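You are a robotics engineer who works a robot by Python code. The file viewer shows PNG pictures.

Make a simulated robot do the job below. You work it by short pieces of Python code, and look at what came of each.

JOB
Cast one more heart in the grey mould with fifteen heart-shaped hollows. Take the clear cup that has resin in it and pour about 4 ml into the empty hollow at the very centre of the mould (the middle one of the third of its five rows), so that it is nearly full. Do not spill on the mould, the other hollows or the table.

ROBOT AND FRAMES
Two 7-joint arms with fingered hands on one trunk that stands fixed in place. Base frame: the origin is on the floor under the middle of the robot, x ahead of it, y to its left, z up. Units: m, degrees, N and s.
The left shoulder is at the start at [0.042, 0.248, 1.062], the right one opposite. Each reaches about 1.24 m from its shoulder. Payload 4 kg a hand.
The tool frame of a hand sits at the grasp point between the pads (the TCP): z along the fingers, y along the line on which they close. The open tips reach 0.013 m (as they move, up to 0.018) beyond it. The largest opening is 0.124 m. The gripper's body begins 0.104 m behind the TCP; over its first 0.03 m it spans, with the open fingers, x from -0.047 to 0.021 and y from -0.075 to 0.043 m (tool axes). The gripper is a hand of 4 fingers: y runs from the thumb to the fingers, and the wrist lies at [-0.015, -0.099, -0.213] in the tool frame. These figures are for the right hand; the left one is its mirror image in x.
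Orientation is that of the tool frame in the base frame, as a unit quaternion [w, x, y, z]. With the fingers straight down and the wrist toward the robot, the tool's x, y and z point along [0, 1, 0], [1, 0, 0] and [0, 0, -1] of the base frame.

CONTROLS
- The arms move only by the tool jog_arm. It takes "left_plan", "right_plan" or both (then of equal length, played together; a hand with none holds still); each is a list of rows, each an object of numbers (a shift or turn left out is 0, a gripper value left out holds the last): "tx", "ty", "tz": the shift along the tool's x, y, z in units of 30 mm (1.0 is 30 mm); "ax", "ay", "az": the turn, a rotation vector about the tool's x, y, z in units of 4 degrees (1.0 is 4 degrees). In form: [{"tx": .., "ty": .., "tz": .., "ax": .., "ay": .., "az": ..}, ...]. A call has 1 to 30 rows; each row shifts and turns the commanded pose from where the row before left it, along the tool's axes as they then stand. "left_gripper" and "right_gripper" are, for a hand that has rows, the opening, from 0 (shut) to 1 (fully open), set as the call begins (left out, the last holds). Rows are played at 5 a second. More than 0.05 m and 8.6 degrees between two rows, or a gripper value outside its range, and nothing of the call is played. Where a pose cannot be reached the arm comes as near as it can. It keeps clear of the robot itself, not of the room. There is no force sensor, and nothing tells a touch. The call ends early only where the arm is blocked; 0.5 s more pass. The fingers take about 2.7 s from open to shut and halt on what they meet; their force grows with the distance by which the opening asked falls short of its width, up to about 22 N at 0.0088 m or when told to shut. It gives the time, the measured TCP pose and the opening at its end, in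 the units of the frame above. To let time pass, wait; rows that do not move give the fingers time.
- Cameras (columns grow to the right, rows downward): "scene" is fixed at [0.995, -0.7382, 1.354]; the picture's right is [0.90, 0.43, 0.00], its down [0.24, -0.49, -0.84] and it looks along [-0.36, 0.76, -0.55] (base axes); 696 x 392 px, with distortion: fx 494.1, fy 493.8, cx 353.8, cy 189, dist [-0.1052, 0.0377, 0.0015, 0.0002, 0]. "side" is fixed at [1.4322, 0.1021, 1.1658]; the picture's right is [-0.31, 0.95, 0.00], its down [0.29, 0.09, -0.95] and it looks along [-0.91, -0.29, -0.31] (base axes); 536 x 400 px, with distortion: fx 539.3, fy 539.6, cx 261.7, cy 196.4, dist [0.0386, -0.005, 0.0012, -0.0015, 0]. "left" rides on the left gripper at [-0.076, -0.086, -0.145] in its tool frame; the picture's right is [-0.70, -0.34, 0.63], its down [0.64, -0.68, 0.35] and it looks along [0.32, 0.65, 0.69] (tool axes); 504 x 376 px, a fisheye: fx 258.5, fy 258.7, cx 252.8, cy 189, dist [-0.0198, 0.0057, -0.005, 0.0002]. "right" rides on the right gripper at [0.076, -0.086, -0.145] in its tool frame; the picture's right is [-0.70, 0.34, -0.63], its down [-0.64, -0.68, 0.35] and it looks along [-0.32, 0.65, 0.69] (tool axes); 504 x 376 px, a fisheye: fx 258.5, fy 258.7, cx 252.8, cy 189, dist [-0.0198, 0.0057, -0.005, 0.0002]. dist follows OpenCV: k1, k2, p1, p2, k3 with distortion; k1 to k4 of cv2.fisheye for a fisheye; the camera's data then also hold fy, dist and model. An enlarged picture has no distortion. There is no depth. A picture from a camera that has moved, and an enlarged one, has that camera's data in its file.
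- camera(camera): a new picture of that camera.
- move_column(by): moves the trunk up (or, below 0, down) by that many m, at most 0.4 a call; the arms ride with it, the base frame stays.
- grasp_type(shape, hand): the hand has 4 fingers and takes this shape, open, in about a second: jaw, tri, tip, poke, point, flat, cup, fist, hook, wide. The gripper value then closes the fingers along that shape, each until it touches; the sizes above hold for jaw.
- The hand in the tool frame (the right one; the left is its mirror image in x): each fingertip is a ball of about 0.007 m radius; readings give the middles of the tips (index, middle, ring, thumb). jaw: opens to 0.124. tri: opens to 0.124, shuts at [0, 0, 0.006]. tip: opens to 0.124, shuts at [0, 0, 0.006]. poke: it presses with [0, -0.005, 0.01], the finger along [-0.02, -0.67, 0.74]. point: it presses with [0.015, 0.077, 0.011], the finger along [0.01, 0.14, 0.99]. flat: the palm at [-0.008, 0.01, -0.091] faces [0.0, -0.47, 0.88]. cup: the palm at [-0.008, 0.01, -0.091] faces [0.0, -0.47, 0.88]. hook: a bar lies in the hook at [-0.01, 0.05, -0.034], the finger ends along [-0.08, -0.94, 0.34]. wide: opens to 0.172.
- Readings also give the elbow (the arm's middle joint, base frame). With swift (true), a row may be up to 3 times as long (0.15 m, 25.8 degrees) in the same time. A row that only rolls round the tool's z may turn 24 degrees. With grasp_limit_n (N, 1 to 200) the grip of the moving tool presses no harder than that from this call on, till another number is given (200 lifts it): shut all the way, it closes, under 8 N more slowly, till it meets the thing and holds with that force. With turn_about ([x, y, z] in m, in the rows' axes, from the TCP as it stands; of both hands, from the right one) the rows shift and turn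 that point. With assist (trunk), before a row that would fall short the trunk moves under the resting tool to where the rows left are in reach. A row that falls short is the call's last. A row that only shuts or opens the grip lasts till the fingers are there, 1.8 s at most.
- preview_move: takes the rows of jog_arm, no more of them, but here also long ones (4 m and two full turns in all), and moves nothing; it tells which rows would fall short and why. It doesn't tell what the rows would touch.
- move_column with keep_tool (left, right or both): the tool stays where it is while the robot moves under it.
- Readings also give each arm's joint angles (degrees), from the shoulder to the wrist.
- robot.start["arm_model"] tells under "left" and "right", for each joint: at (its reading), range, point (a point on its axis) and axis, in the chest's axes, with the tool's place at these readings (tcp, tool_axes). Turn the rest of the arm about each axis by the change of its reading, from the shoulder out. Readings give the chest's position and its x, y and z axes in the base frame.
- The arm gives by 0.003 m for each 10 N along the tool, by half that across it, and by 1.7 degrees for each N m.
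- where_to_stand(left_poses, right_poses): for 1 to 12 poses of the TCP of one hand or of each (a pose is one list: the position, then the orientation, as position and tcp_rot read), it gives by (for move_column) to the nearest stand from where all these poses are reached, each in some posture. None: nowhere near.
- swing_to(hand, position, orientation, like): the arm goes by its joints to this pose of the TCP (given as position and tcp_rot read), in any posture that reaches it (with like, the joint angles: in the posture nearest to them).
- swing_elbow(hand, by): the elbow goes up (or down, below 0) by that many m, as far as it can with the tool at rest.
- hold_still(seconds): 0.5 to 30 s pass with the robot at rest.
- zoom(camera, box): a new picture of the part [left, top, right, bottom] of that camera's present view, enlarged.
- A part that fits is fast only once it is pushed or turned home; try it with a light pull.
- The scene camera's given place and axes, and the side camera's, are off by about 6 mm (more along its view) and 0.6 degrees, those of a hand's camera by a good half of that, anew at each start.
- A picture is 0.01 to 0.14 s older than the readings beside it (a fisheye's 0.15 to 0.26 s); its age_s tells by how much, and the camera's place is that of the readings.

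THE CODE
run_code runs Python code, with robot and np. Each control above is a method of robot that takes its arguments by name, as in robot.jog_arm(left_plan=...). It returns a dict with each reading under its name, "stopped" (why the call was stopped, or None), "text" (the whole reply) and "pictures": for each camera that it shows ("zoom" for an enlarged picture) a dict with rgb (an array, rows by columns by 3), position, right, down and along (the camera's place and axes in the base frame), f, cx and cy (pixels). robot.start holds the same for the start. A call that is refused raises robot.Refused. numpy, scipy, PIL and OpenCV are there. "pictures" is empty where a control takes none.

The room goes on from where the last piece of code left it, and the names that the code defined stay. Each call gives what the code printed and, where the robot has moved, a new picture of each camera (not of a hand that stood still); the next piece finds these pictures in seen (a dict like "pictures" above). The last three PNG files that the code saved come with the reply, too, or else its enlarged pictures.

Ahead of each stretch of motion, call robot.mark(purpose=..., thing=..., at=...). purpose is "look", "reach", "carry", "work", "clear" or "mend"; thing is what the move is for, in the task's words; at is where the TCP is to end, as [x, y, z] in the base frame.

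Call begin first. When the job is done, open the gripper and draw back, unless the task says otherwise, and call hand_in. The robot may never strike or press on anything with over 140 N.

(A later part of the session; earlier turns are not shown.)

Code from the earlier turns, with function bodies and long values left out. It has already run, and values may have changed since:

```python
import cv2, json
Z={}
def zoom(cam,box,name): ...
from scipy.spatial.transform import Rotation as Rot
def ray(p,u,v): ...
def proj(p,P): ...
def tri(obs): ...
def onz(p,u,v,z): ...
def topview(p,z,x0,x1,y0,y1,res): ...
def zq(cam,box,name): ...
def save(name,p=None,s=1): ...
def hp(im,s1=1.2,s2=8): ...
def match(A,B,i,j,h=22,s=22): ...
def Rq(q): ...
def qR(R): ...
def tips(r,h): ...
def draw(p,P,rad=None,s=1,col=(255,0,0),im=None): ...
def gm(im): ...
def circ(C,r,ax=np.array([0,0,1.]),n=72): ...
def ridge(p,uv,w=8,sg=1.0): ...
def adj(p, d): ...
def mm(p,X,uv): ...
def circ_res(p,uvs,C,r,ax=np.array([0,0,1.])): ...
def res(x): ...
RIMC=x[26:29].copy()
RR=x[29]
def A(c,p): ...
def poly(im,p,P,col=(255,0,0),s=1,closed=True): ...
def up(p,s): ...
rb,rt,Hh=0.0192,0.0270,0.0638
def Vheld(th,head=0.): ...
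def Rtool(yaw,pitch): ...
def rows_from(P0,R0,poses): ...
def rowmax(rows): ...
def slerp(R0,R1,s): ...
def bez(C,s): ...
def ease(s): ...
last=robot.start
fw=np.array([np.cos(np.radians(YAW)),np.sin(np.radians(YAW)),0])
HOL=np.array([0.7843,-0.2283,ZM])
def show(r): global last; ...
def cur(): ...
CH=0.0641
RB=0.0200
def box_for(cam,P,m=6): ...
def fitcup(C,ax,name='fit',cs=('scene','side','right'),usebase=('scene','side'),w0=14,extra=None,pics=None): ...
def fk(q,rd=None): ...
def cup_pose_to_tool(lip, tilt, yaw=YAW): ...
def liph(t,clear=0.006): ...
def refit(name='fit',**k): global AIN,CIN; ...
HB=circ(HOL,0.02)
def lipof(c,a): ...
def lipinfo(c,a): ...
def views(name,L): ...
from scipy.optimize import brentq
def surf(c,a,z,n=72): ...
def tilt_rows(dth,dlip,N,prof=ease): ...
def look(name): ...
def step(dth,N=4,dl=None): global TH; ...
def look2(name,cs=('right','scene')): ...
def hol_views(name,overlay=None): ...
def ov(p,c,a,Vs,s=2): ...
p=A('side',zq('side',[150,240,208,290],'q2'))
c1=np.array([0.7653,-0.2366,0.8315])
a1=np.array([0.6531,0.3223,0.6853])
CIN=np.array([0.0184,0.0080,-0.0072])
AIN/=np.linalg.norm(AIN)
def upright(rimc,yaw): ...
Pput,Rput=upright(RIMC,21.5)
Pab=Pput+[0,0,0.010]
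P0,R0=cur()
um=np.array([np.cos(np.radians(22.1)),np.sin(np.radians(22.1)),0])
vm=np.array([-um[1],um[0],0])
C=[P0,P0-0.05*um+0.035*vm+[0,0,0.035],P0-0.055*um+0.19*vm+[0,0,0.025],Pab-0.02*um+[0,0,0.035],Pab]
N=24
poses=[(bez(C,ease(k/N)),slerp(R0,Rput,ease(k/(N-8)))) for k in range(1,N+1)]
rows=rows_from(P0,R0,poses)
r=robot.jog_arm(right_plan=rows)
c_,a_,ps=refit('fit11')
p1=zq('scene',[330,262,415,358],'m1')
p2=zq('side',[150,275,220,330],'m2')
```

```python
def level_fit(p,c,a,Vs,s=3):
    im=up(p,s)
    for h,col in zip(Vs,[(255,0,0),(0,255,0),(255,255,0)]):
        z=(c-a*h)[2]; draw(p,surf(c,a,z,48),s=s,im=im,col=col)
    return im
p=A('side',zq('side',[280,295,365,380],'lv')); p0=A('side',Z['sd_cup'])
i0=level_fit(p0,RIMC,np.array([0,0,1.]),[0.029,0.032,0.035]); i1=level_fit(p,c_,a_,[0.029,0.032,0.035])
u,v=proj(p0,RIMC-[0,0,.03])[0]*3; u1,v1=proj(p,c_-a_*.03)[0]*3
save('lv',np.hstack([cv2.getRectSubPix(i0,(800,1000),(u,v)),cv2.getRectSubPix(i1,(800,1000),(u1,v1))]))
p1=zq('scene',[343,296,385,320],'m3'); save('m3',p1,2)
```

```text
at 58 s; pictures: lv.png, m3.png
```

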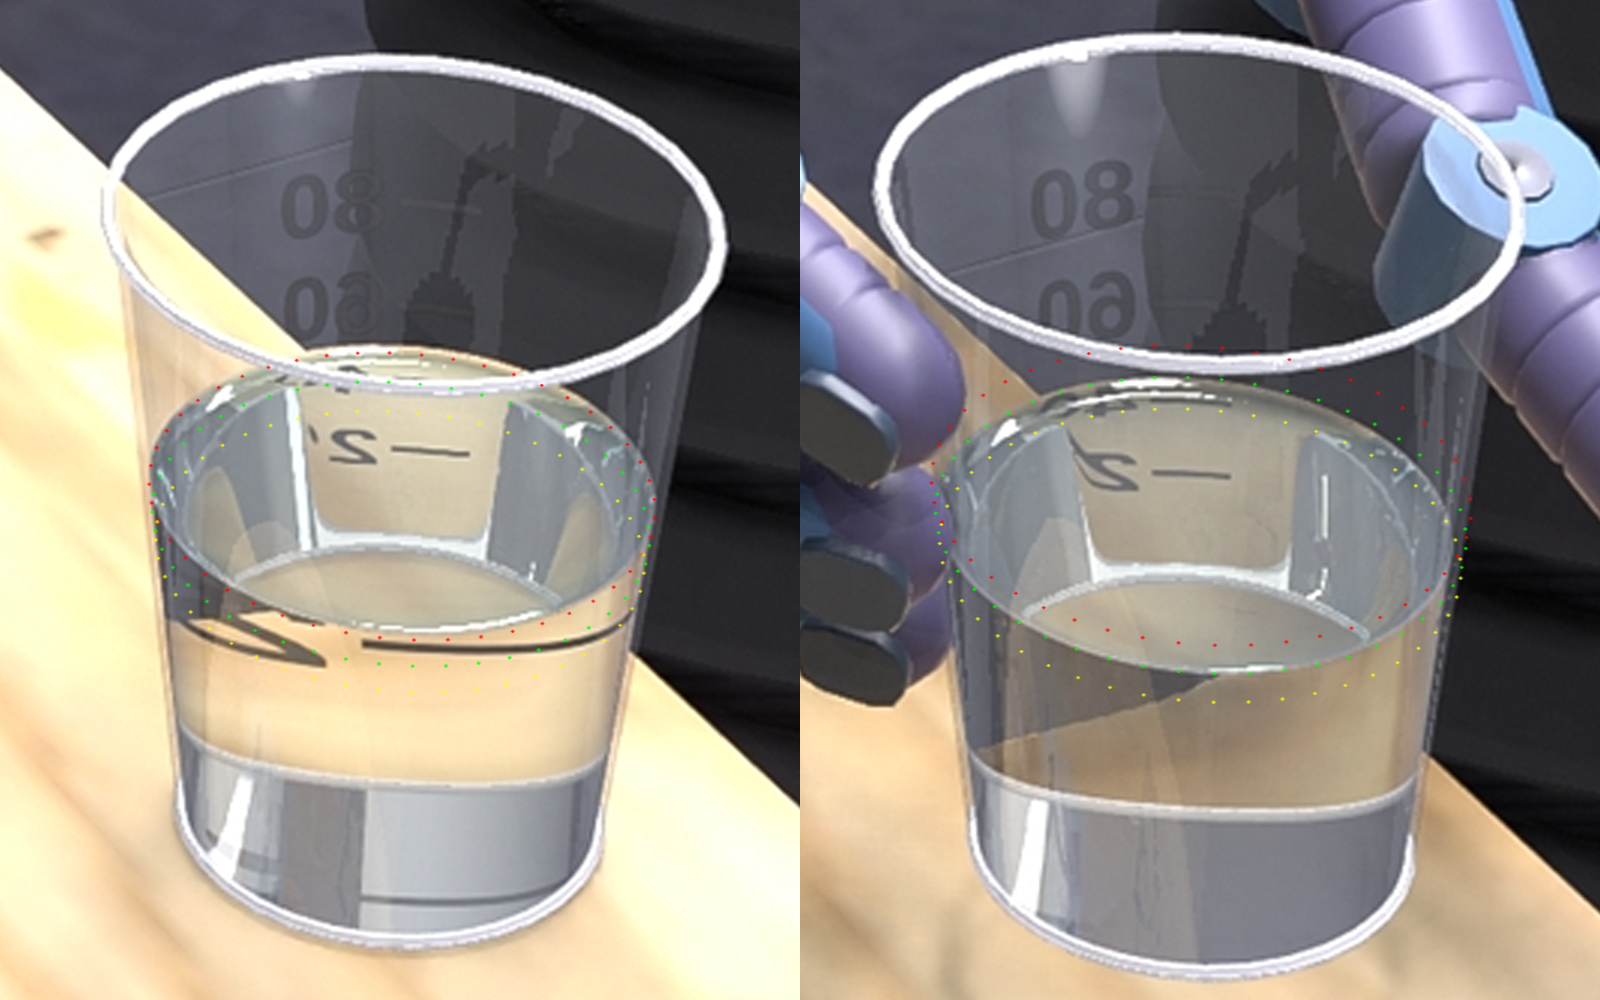

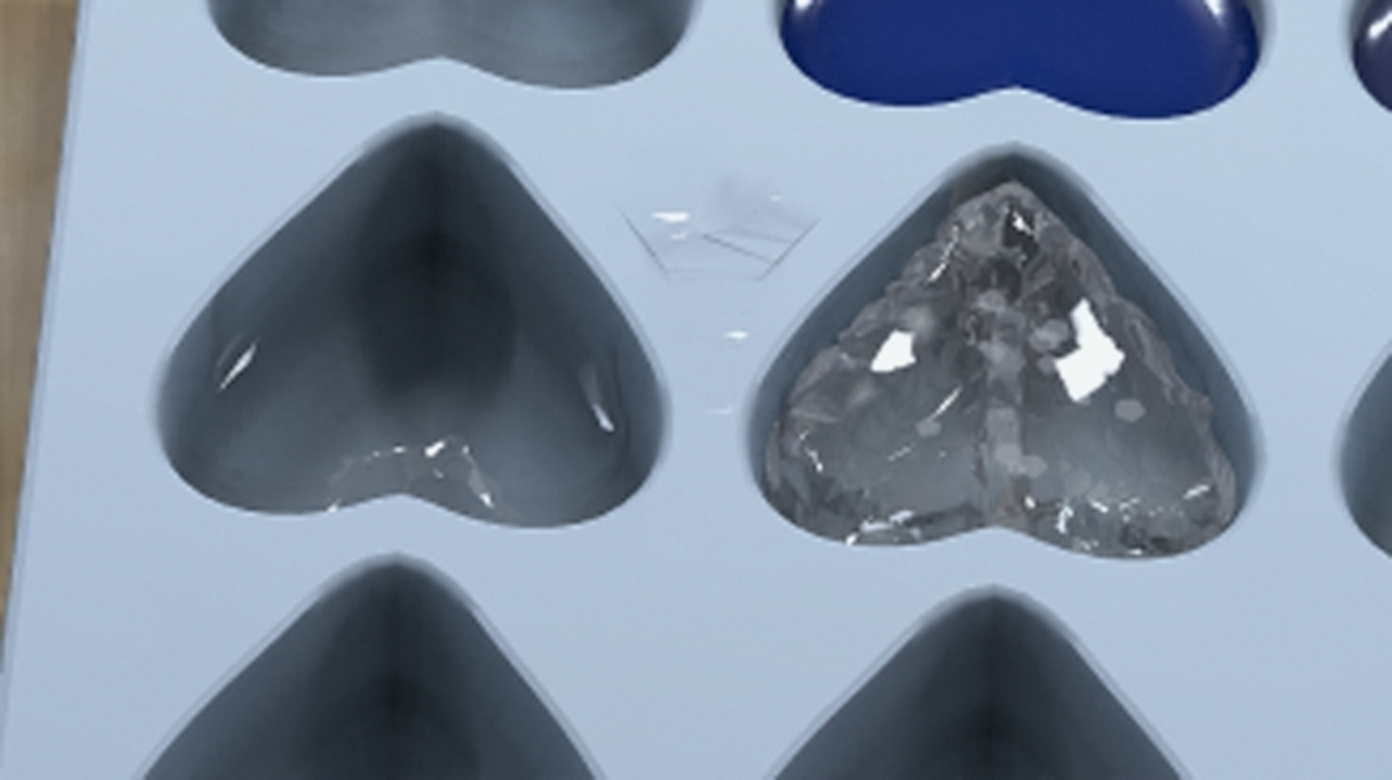

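```python
P0,R0=cur(); rv=np.cross(a_,[0,0,1.]); base=c_-CH*a_
tgtb=np.array([RIMC[0],RIMC[1],RIMC[2]-CH-0.0004]); N=6; poses=[]
for k in range(1,N+1):
    s=ease(k/N); Q=Rot.from_rotvec(rv*ease(k/4)).as_matrix()
    poses.append((base+(tgtb-base)*s+Q@(P0-base),Q@R0))
robot.mark(purpose='carry',thing='clear cup with resin, back to its place',at=[float(v) for v in poses[-1][0]])
r=robot.jog_arm(right_plan=rows_from(P0,R0,poses)); show(r)
c_,a_,ps=refit('fit12')
if c_[2]<RIMC[2]+0.0012 and a_[2]>0.999:
    Pout=np.array(last['right_position'])-0.13*fw+np.array([0,-0.01,0.08])
    robot.mark(purpose='clear',thing='clear cup with resin',at=[float(v) for v in Pout])
    r=robot.jog_arm(right_plan=[{'tx':0}],right_gripper=0.78); show(r)
    c_,a_,ps=fitcup(c_,a_,'fit13')
```

```text
t 59.2 stopped None pos [0.8542, 0.002, 0.7947] yaw 22.31 pitch 16.94 roll 3.07 w 0.0549
 tips [[0.0087, 0.0365, 0.0049], [-0.0091, 0.0348, 0.0054], [-0.0248, 0.032, 0.0], [0.0008, -0.0364, 0.0058]] joints [56.9, 22.1, -64.3, 104.5, -24.3, -88.1, 152.2] elbow [0.4188, -0.4138, 0.7454] left [0.717, 0.1186, 1.0254] chest [0.0086, -0.0006, 1.0661]
rim [ 0.856  -0.0065  0.8152] axis [-0.0004 -0.0109  0.9999] tilt 0.63 | in hand [ 0.0187  0.0096 -0.0073] [ 0.9534  0.0634 -0.295 ] med res mm 0.21
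t 61.4 stopped None pos [0.8543, 0.0019, 0.7947] yaw 22.31 pitch 16.94 roll 3.07 w 0.0973
 tips [[0.0079, 0.0559, 0.004], [-0.0089, 0.0548, 0.0053], [-0.0259, 0.0557, 0.0008], [0.0004, -0.0563, 0.0033]] joints [56.9, 22.1, -64.3, 104.5, -24.3, -88.1, 152.2] elbow [0.4188, -0.4138, 0.7454] left [0.717, 0.1186, 1.0254] chest [0.0086, -0.0006, 1.0661]
rim [ 0.8571 -0.0069  0.815 ] axis [0.0062 0.0018 1.    ] tilt 0.37 | in hand [ 0.0187  0.0103 -0.0065] [ 0.9571  0.0542 -0.2847] med res mm 0.12
at 61 s; pictures: scene, right, side
```

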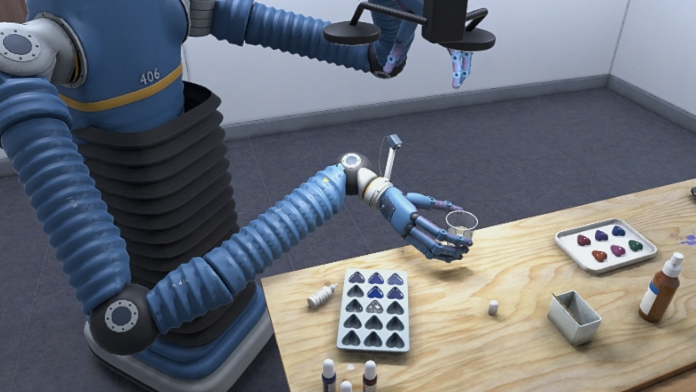

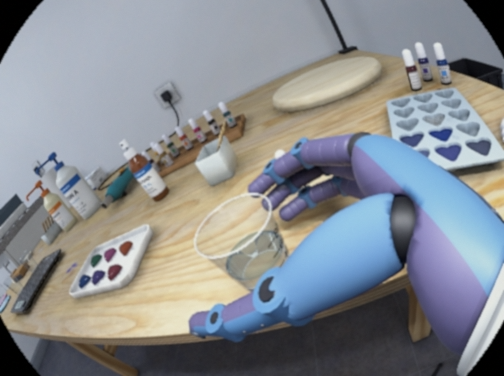

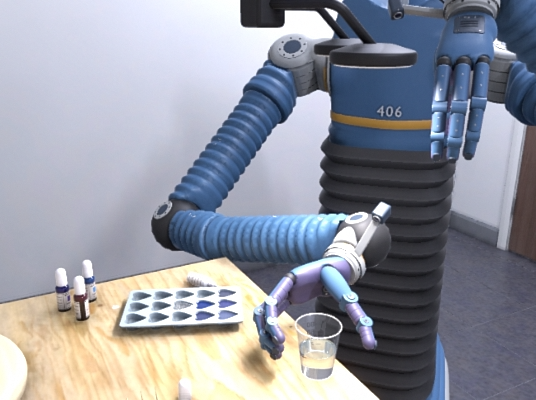

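```python
P0,R0=cur(); Pout=P0-0.13*fw+np.array([0,-0.005,0.07]); N=10
C=[P0,P0-0.05*fw+[0.002,-0.003,0.022],Pout]
poses=[(bez(C,ease(k/N)),R0) for k in range(1,N+1)]
robot.mark(purpose='clear',thing='clear cup with resin',at=[float(v) for v in Pout])
r=robot.jog_arm(right_plan=rows_from(P0,R0,poses),right_gripper=1.0); show(r)
p=A('side',zq('side',[270,300,370,390],'lv2')); p0=A('side',Z['sd_cup'])
c_,a_,_=fitcup(RIMC,[0,0,1.],'fit14',cs=('scene','side'))
i0=up(p0,3);i1=up(p,3); u,v=proj(p0,RIMC-[0,0,.03])[0]*3
save('lv2',np.hstack([cv2.getRectSubPix(i0,(800,1000),(u,v)),cv2.getRectSubPix(i1,(800,1000),(u,v))]))
p1=zq('scene',[300,250,440,370],'m4'); save('m4',p1,2); p2=zq('side',[105,255,260,350],'m5'); save('m5',p2,2)
```

```text
t 63.9 stopped None pos [0.7356, -0.0541, 0.8651] yaw 21.88 pitch 17.14 roll 3.00 w 0.1163
 tips [[0.0075, 0.0695, 0.0052], [-0.009, 0.0697, 0.0049], [-0.0261, 0.0696, -0.0005], [-0.0001, -0.0695, 0.0007]] joints [52.1, 28.5, -59.1, 125.3, -24.1, -99.3, 143.9] elbow [0.3795, -0.468, 0.7292] left [0.7171, 0.118, 1.0254] chest [0.0082, -0.001, 1.0659]
rim [ 0.8572 -0.0069  0.815 ] axis [ 0.0027 -0.0017  1.    ] tilt 0.19 | in hand [-0.0094 -0.0011  0.1394] [ 0.9547  0.055  -0.2925] med res mm 0.13
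at 67 s; pictures: scene, right, side, lv2.png, m4.png, m5.png
```

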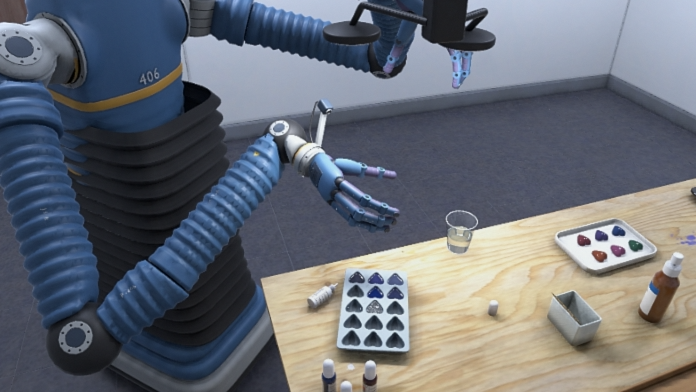

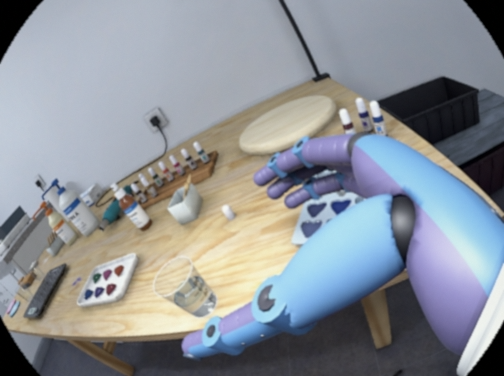

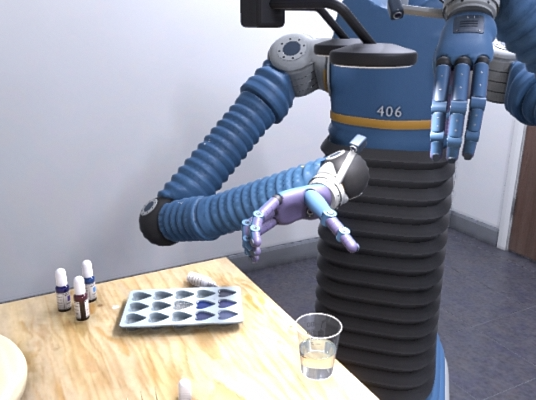

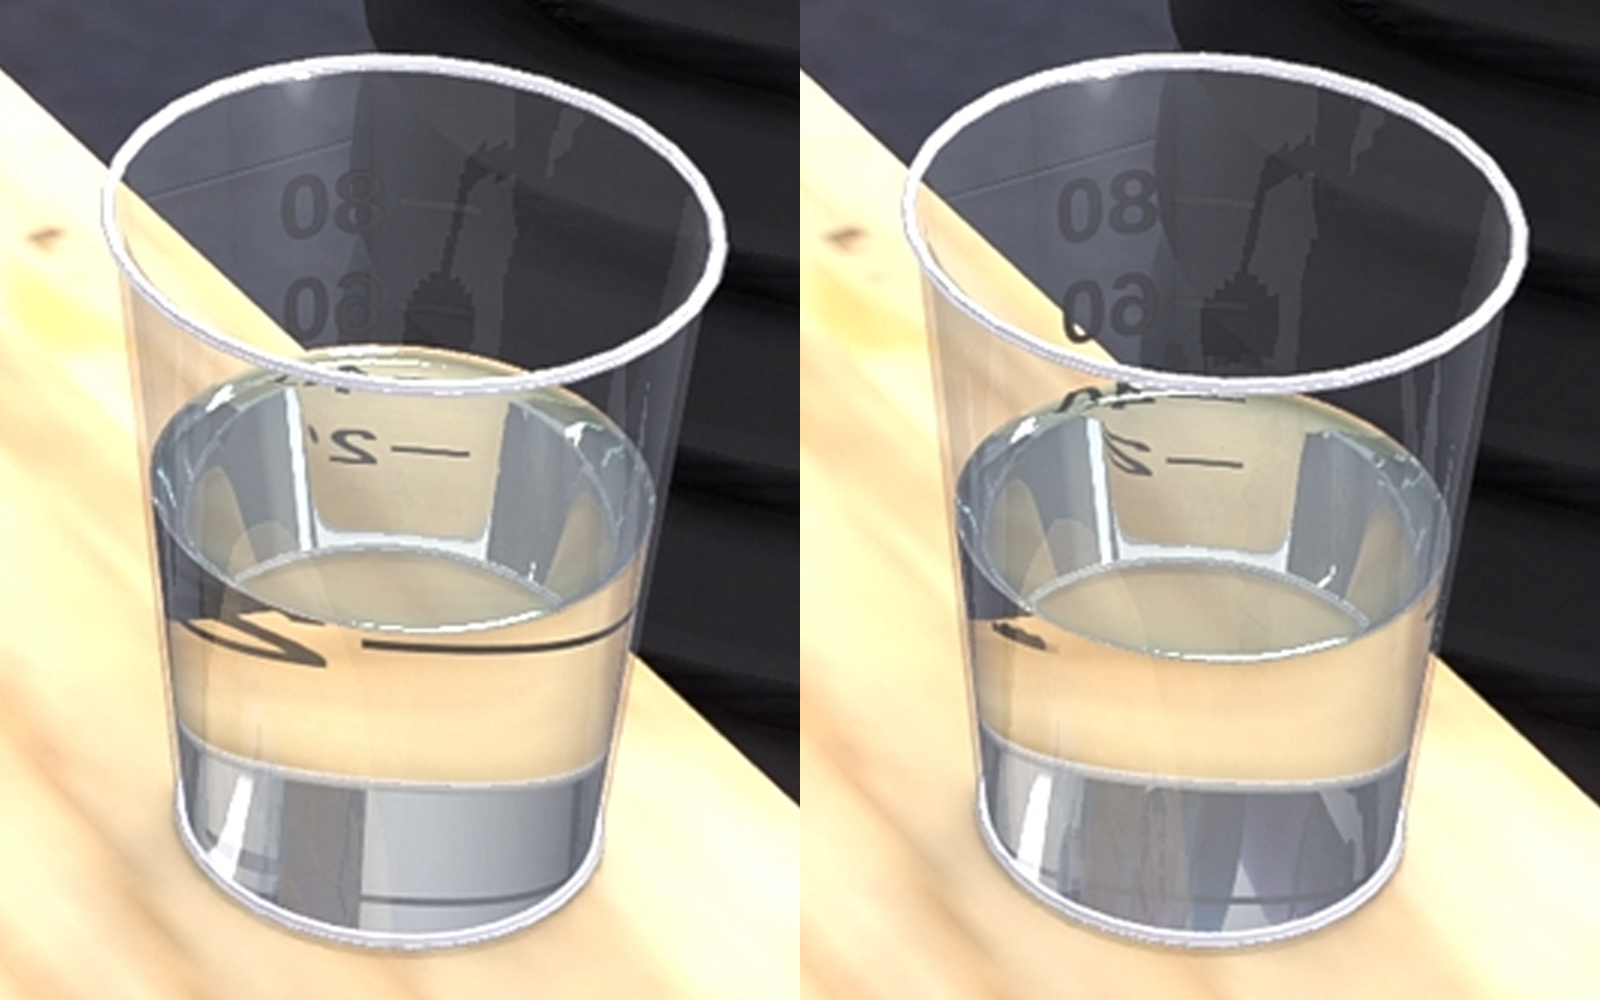

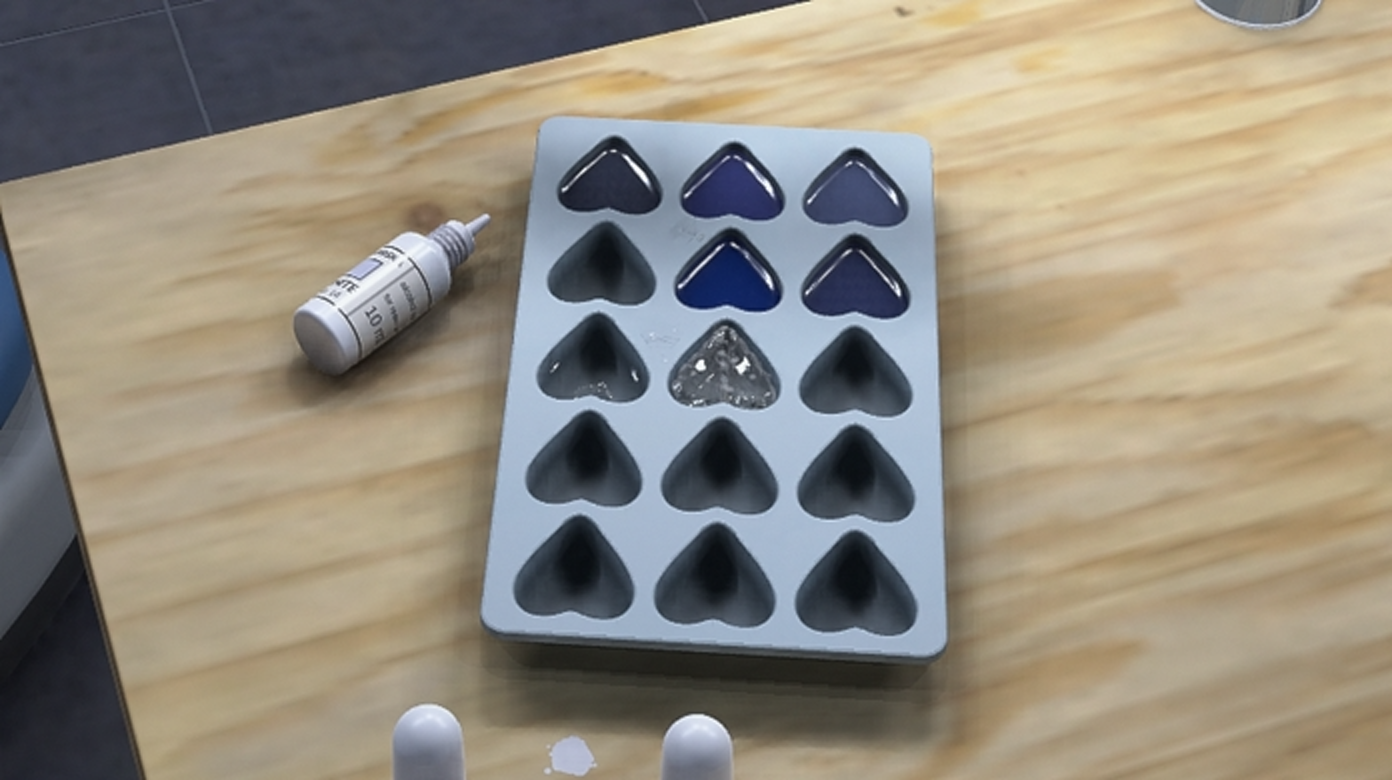

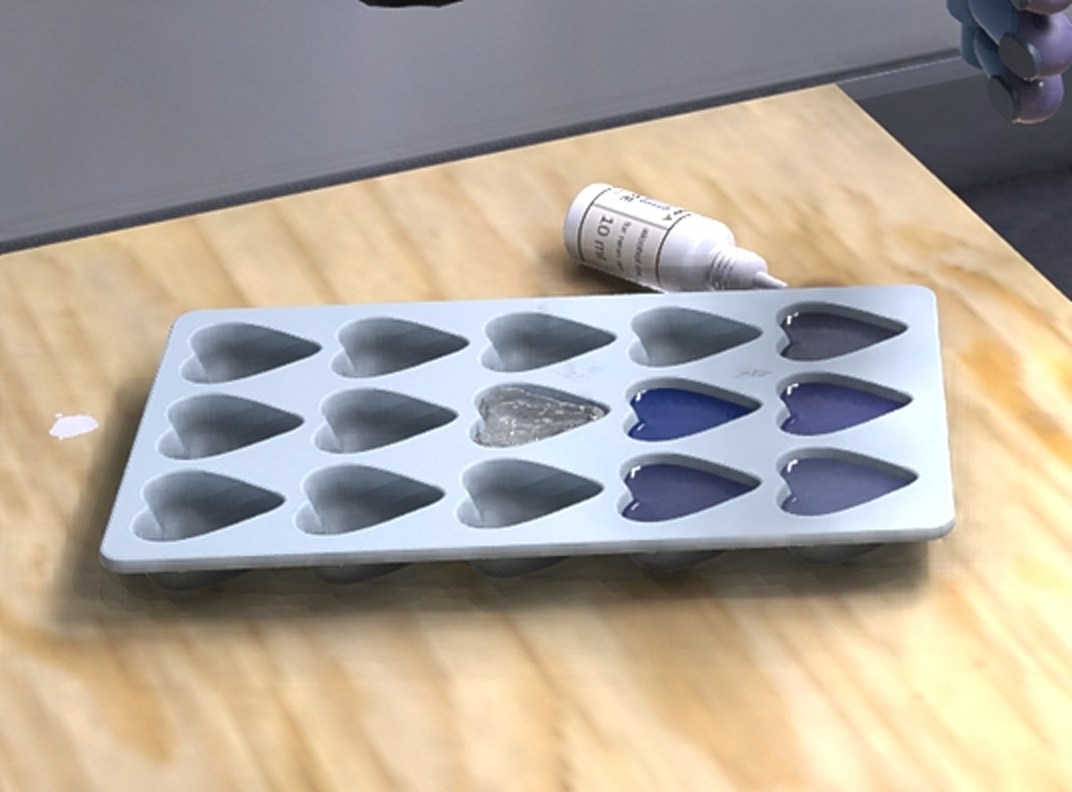

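Request:
hand_in()

```text
Handed in.
```

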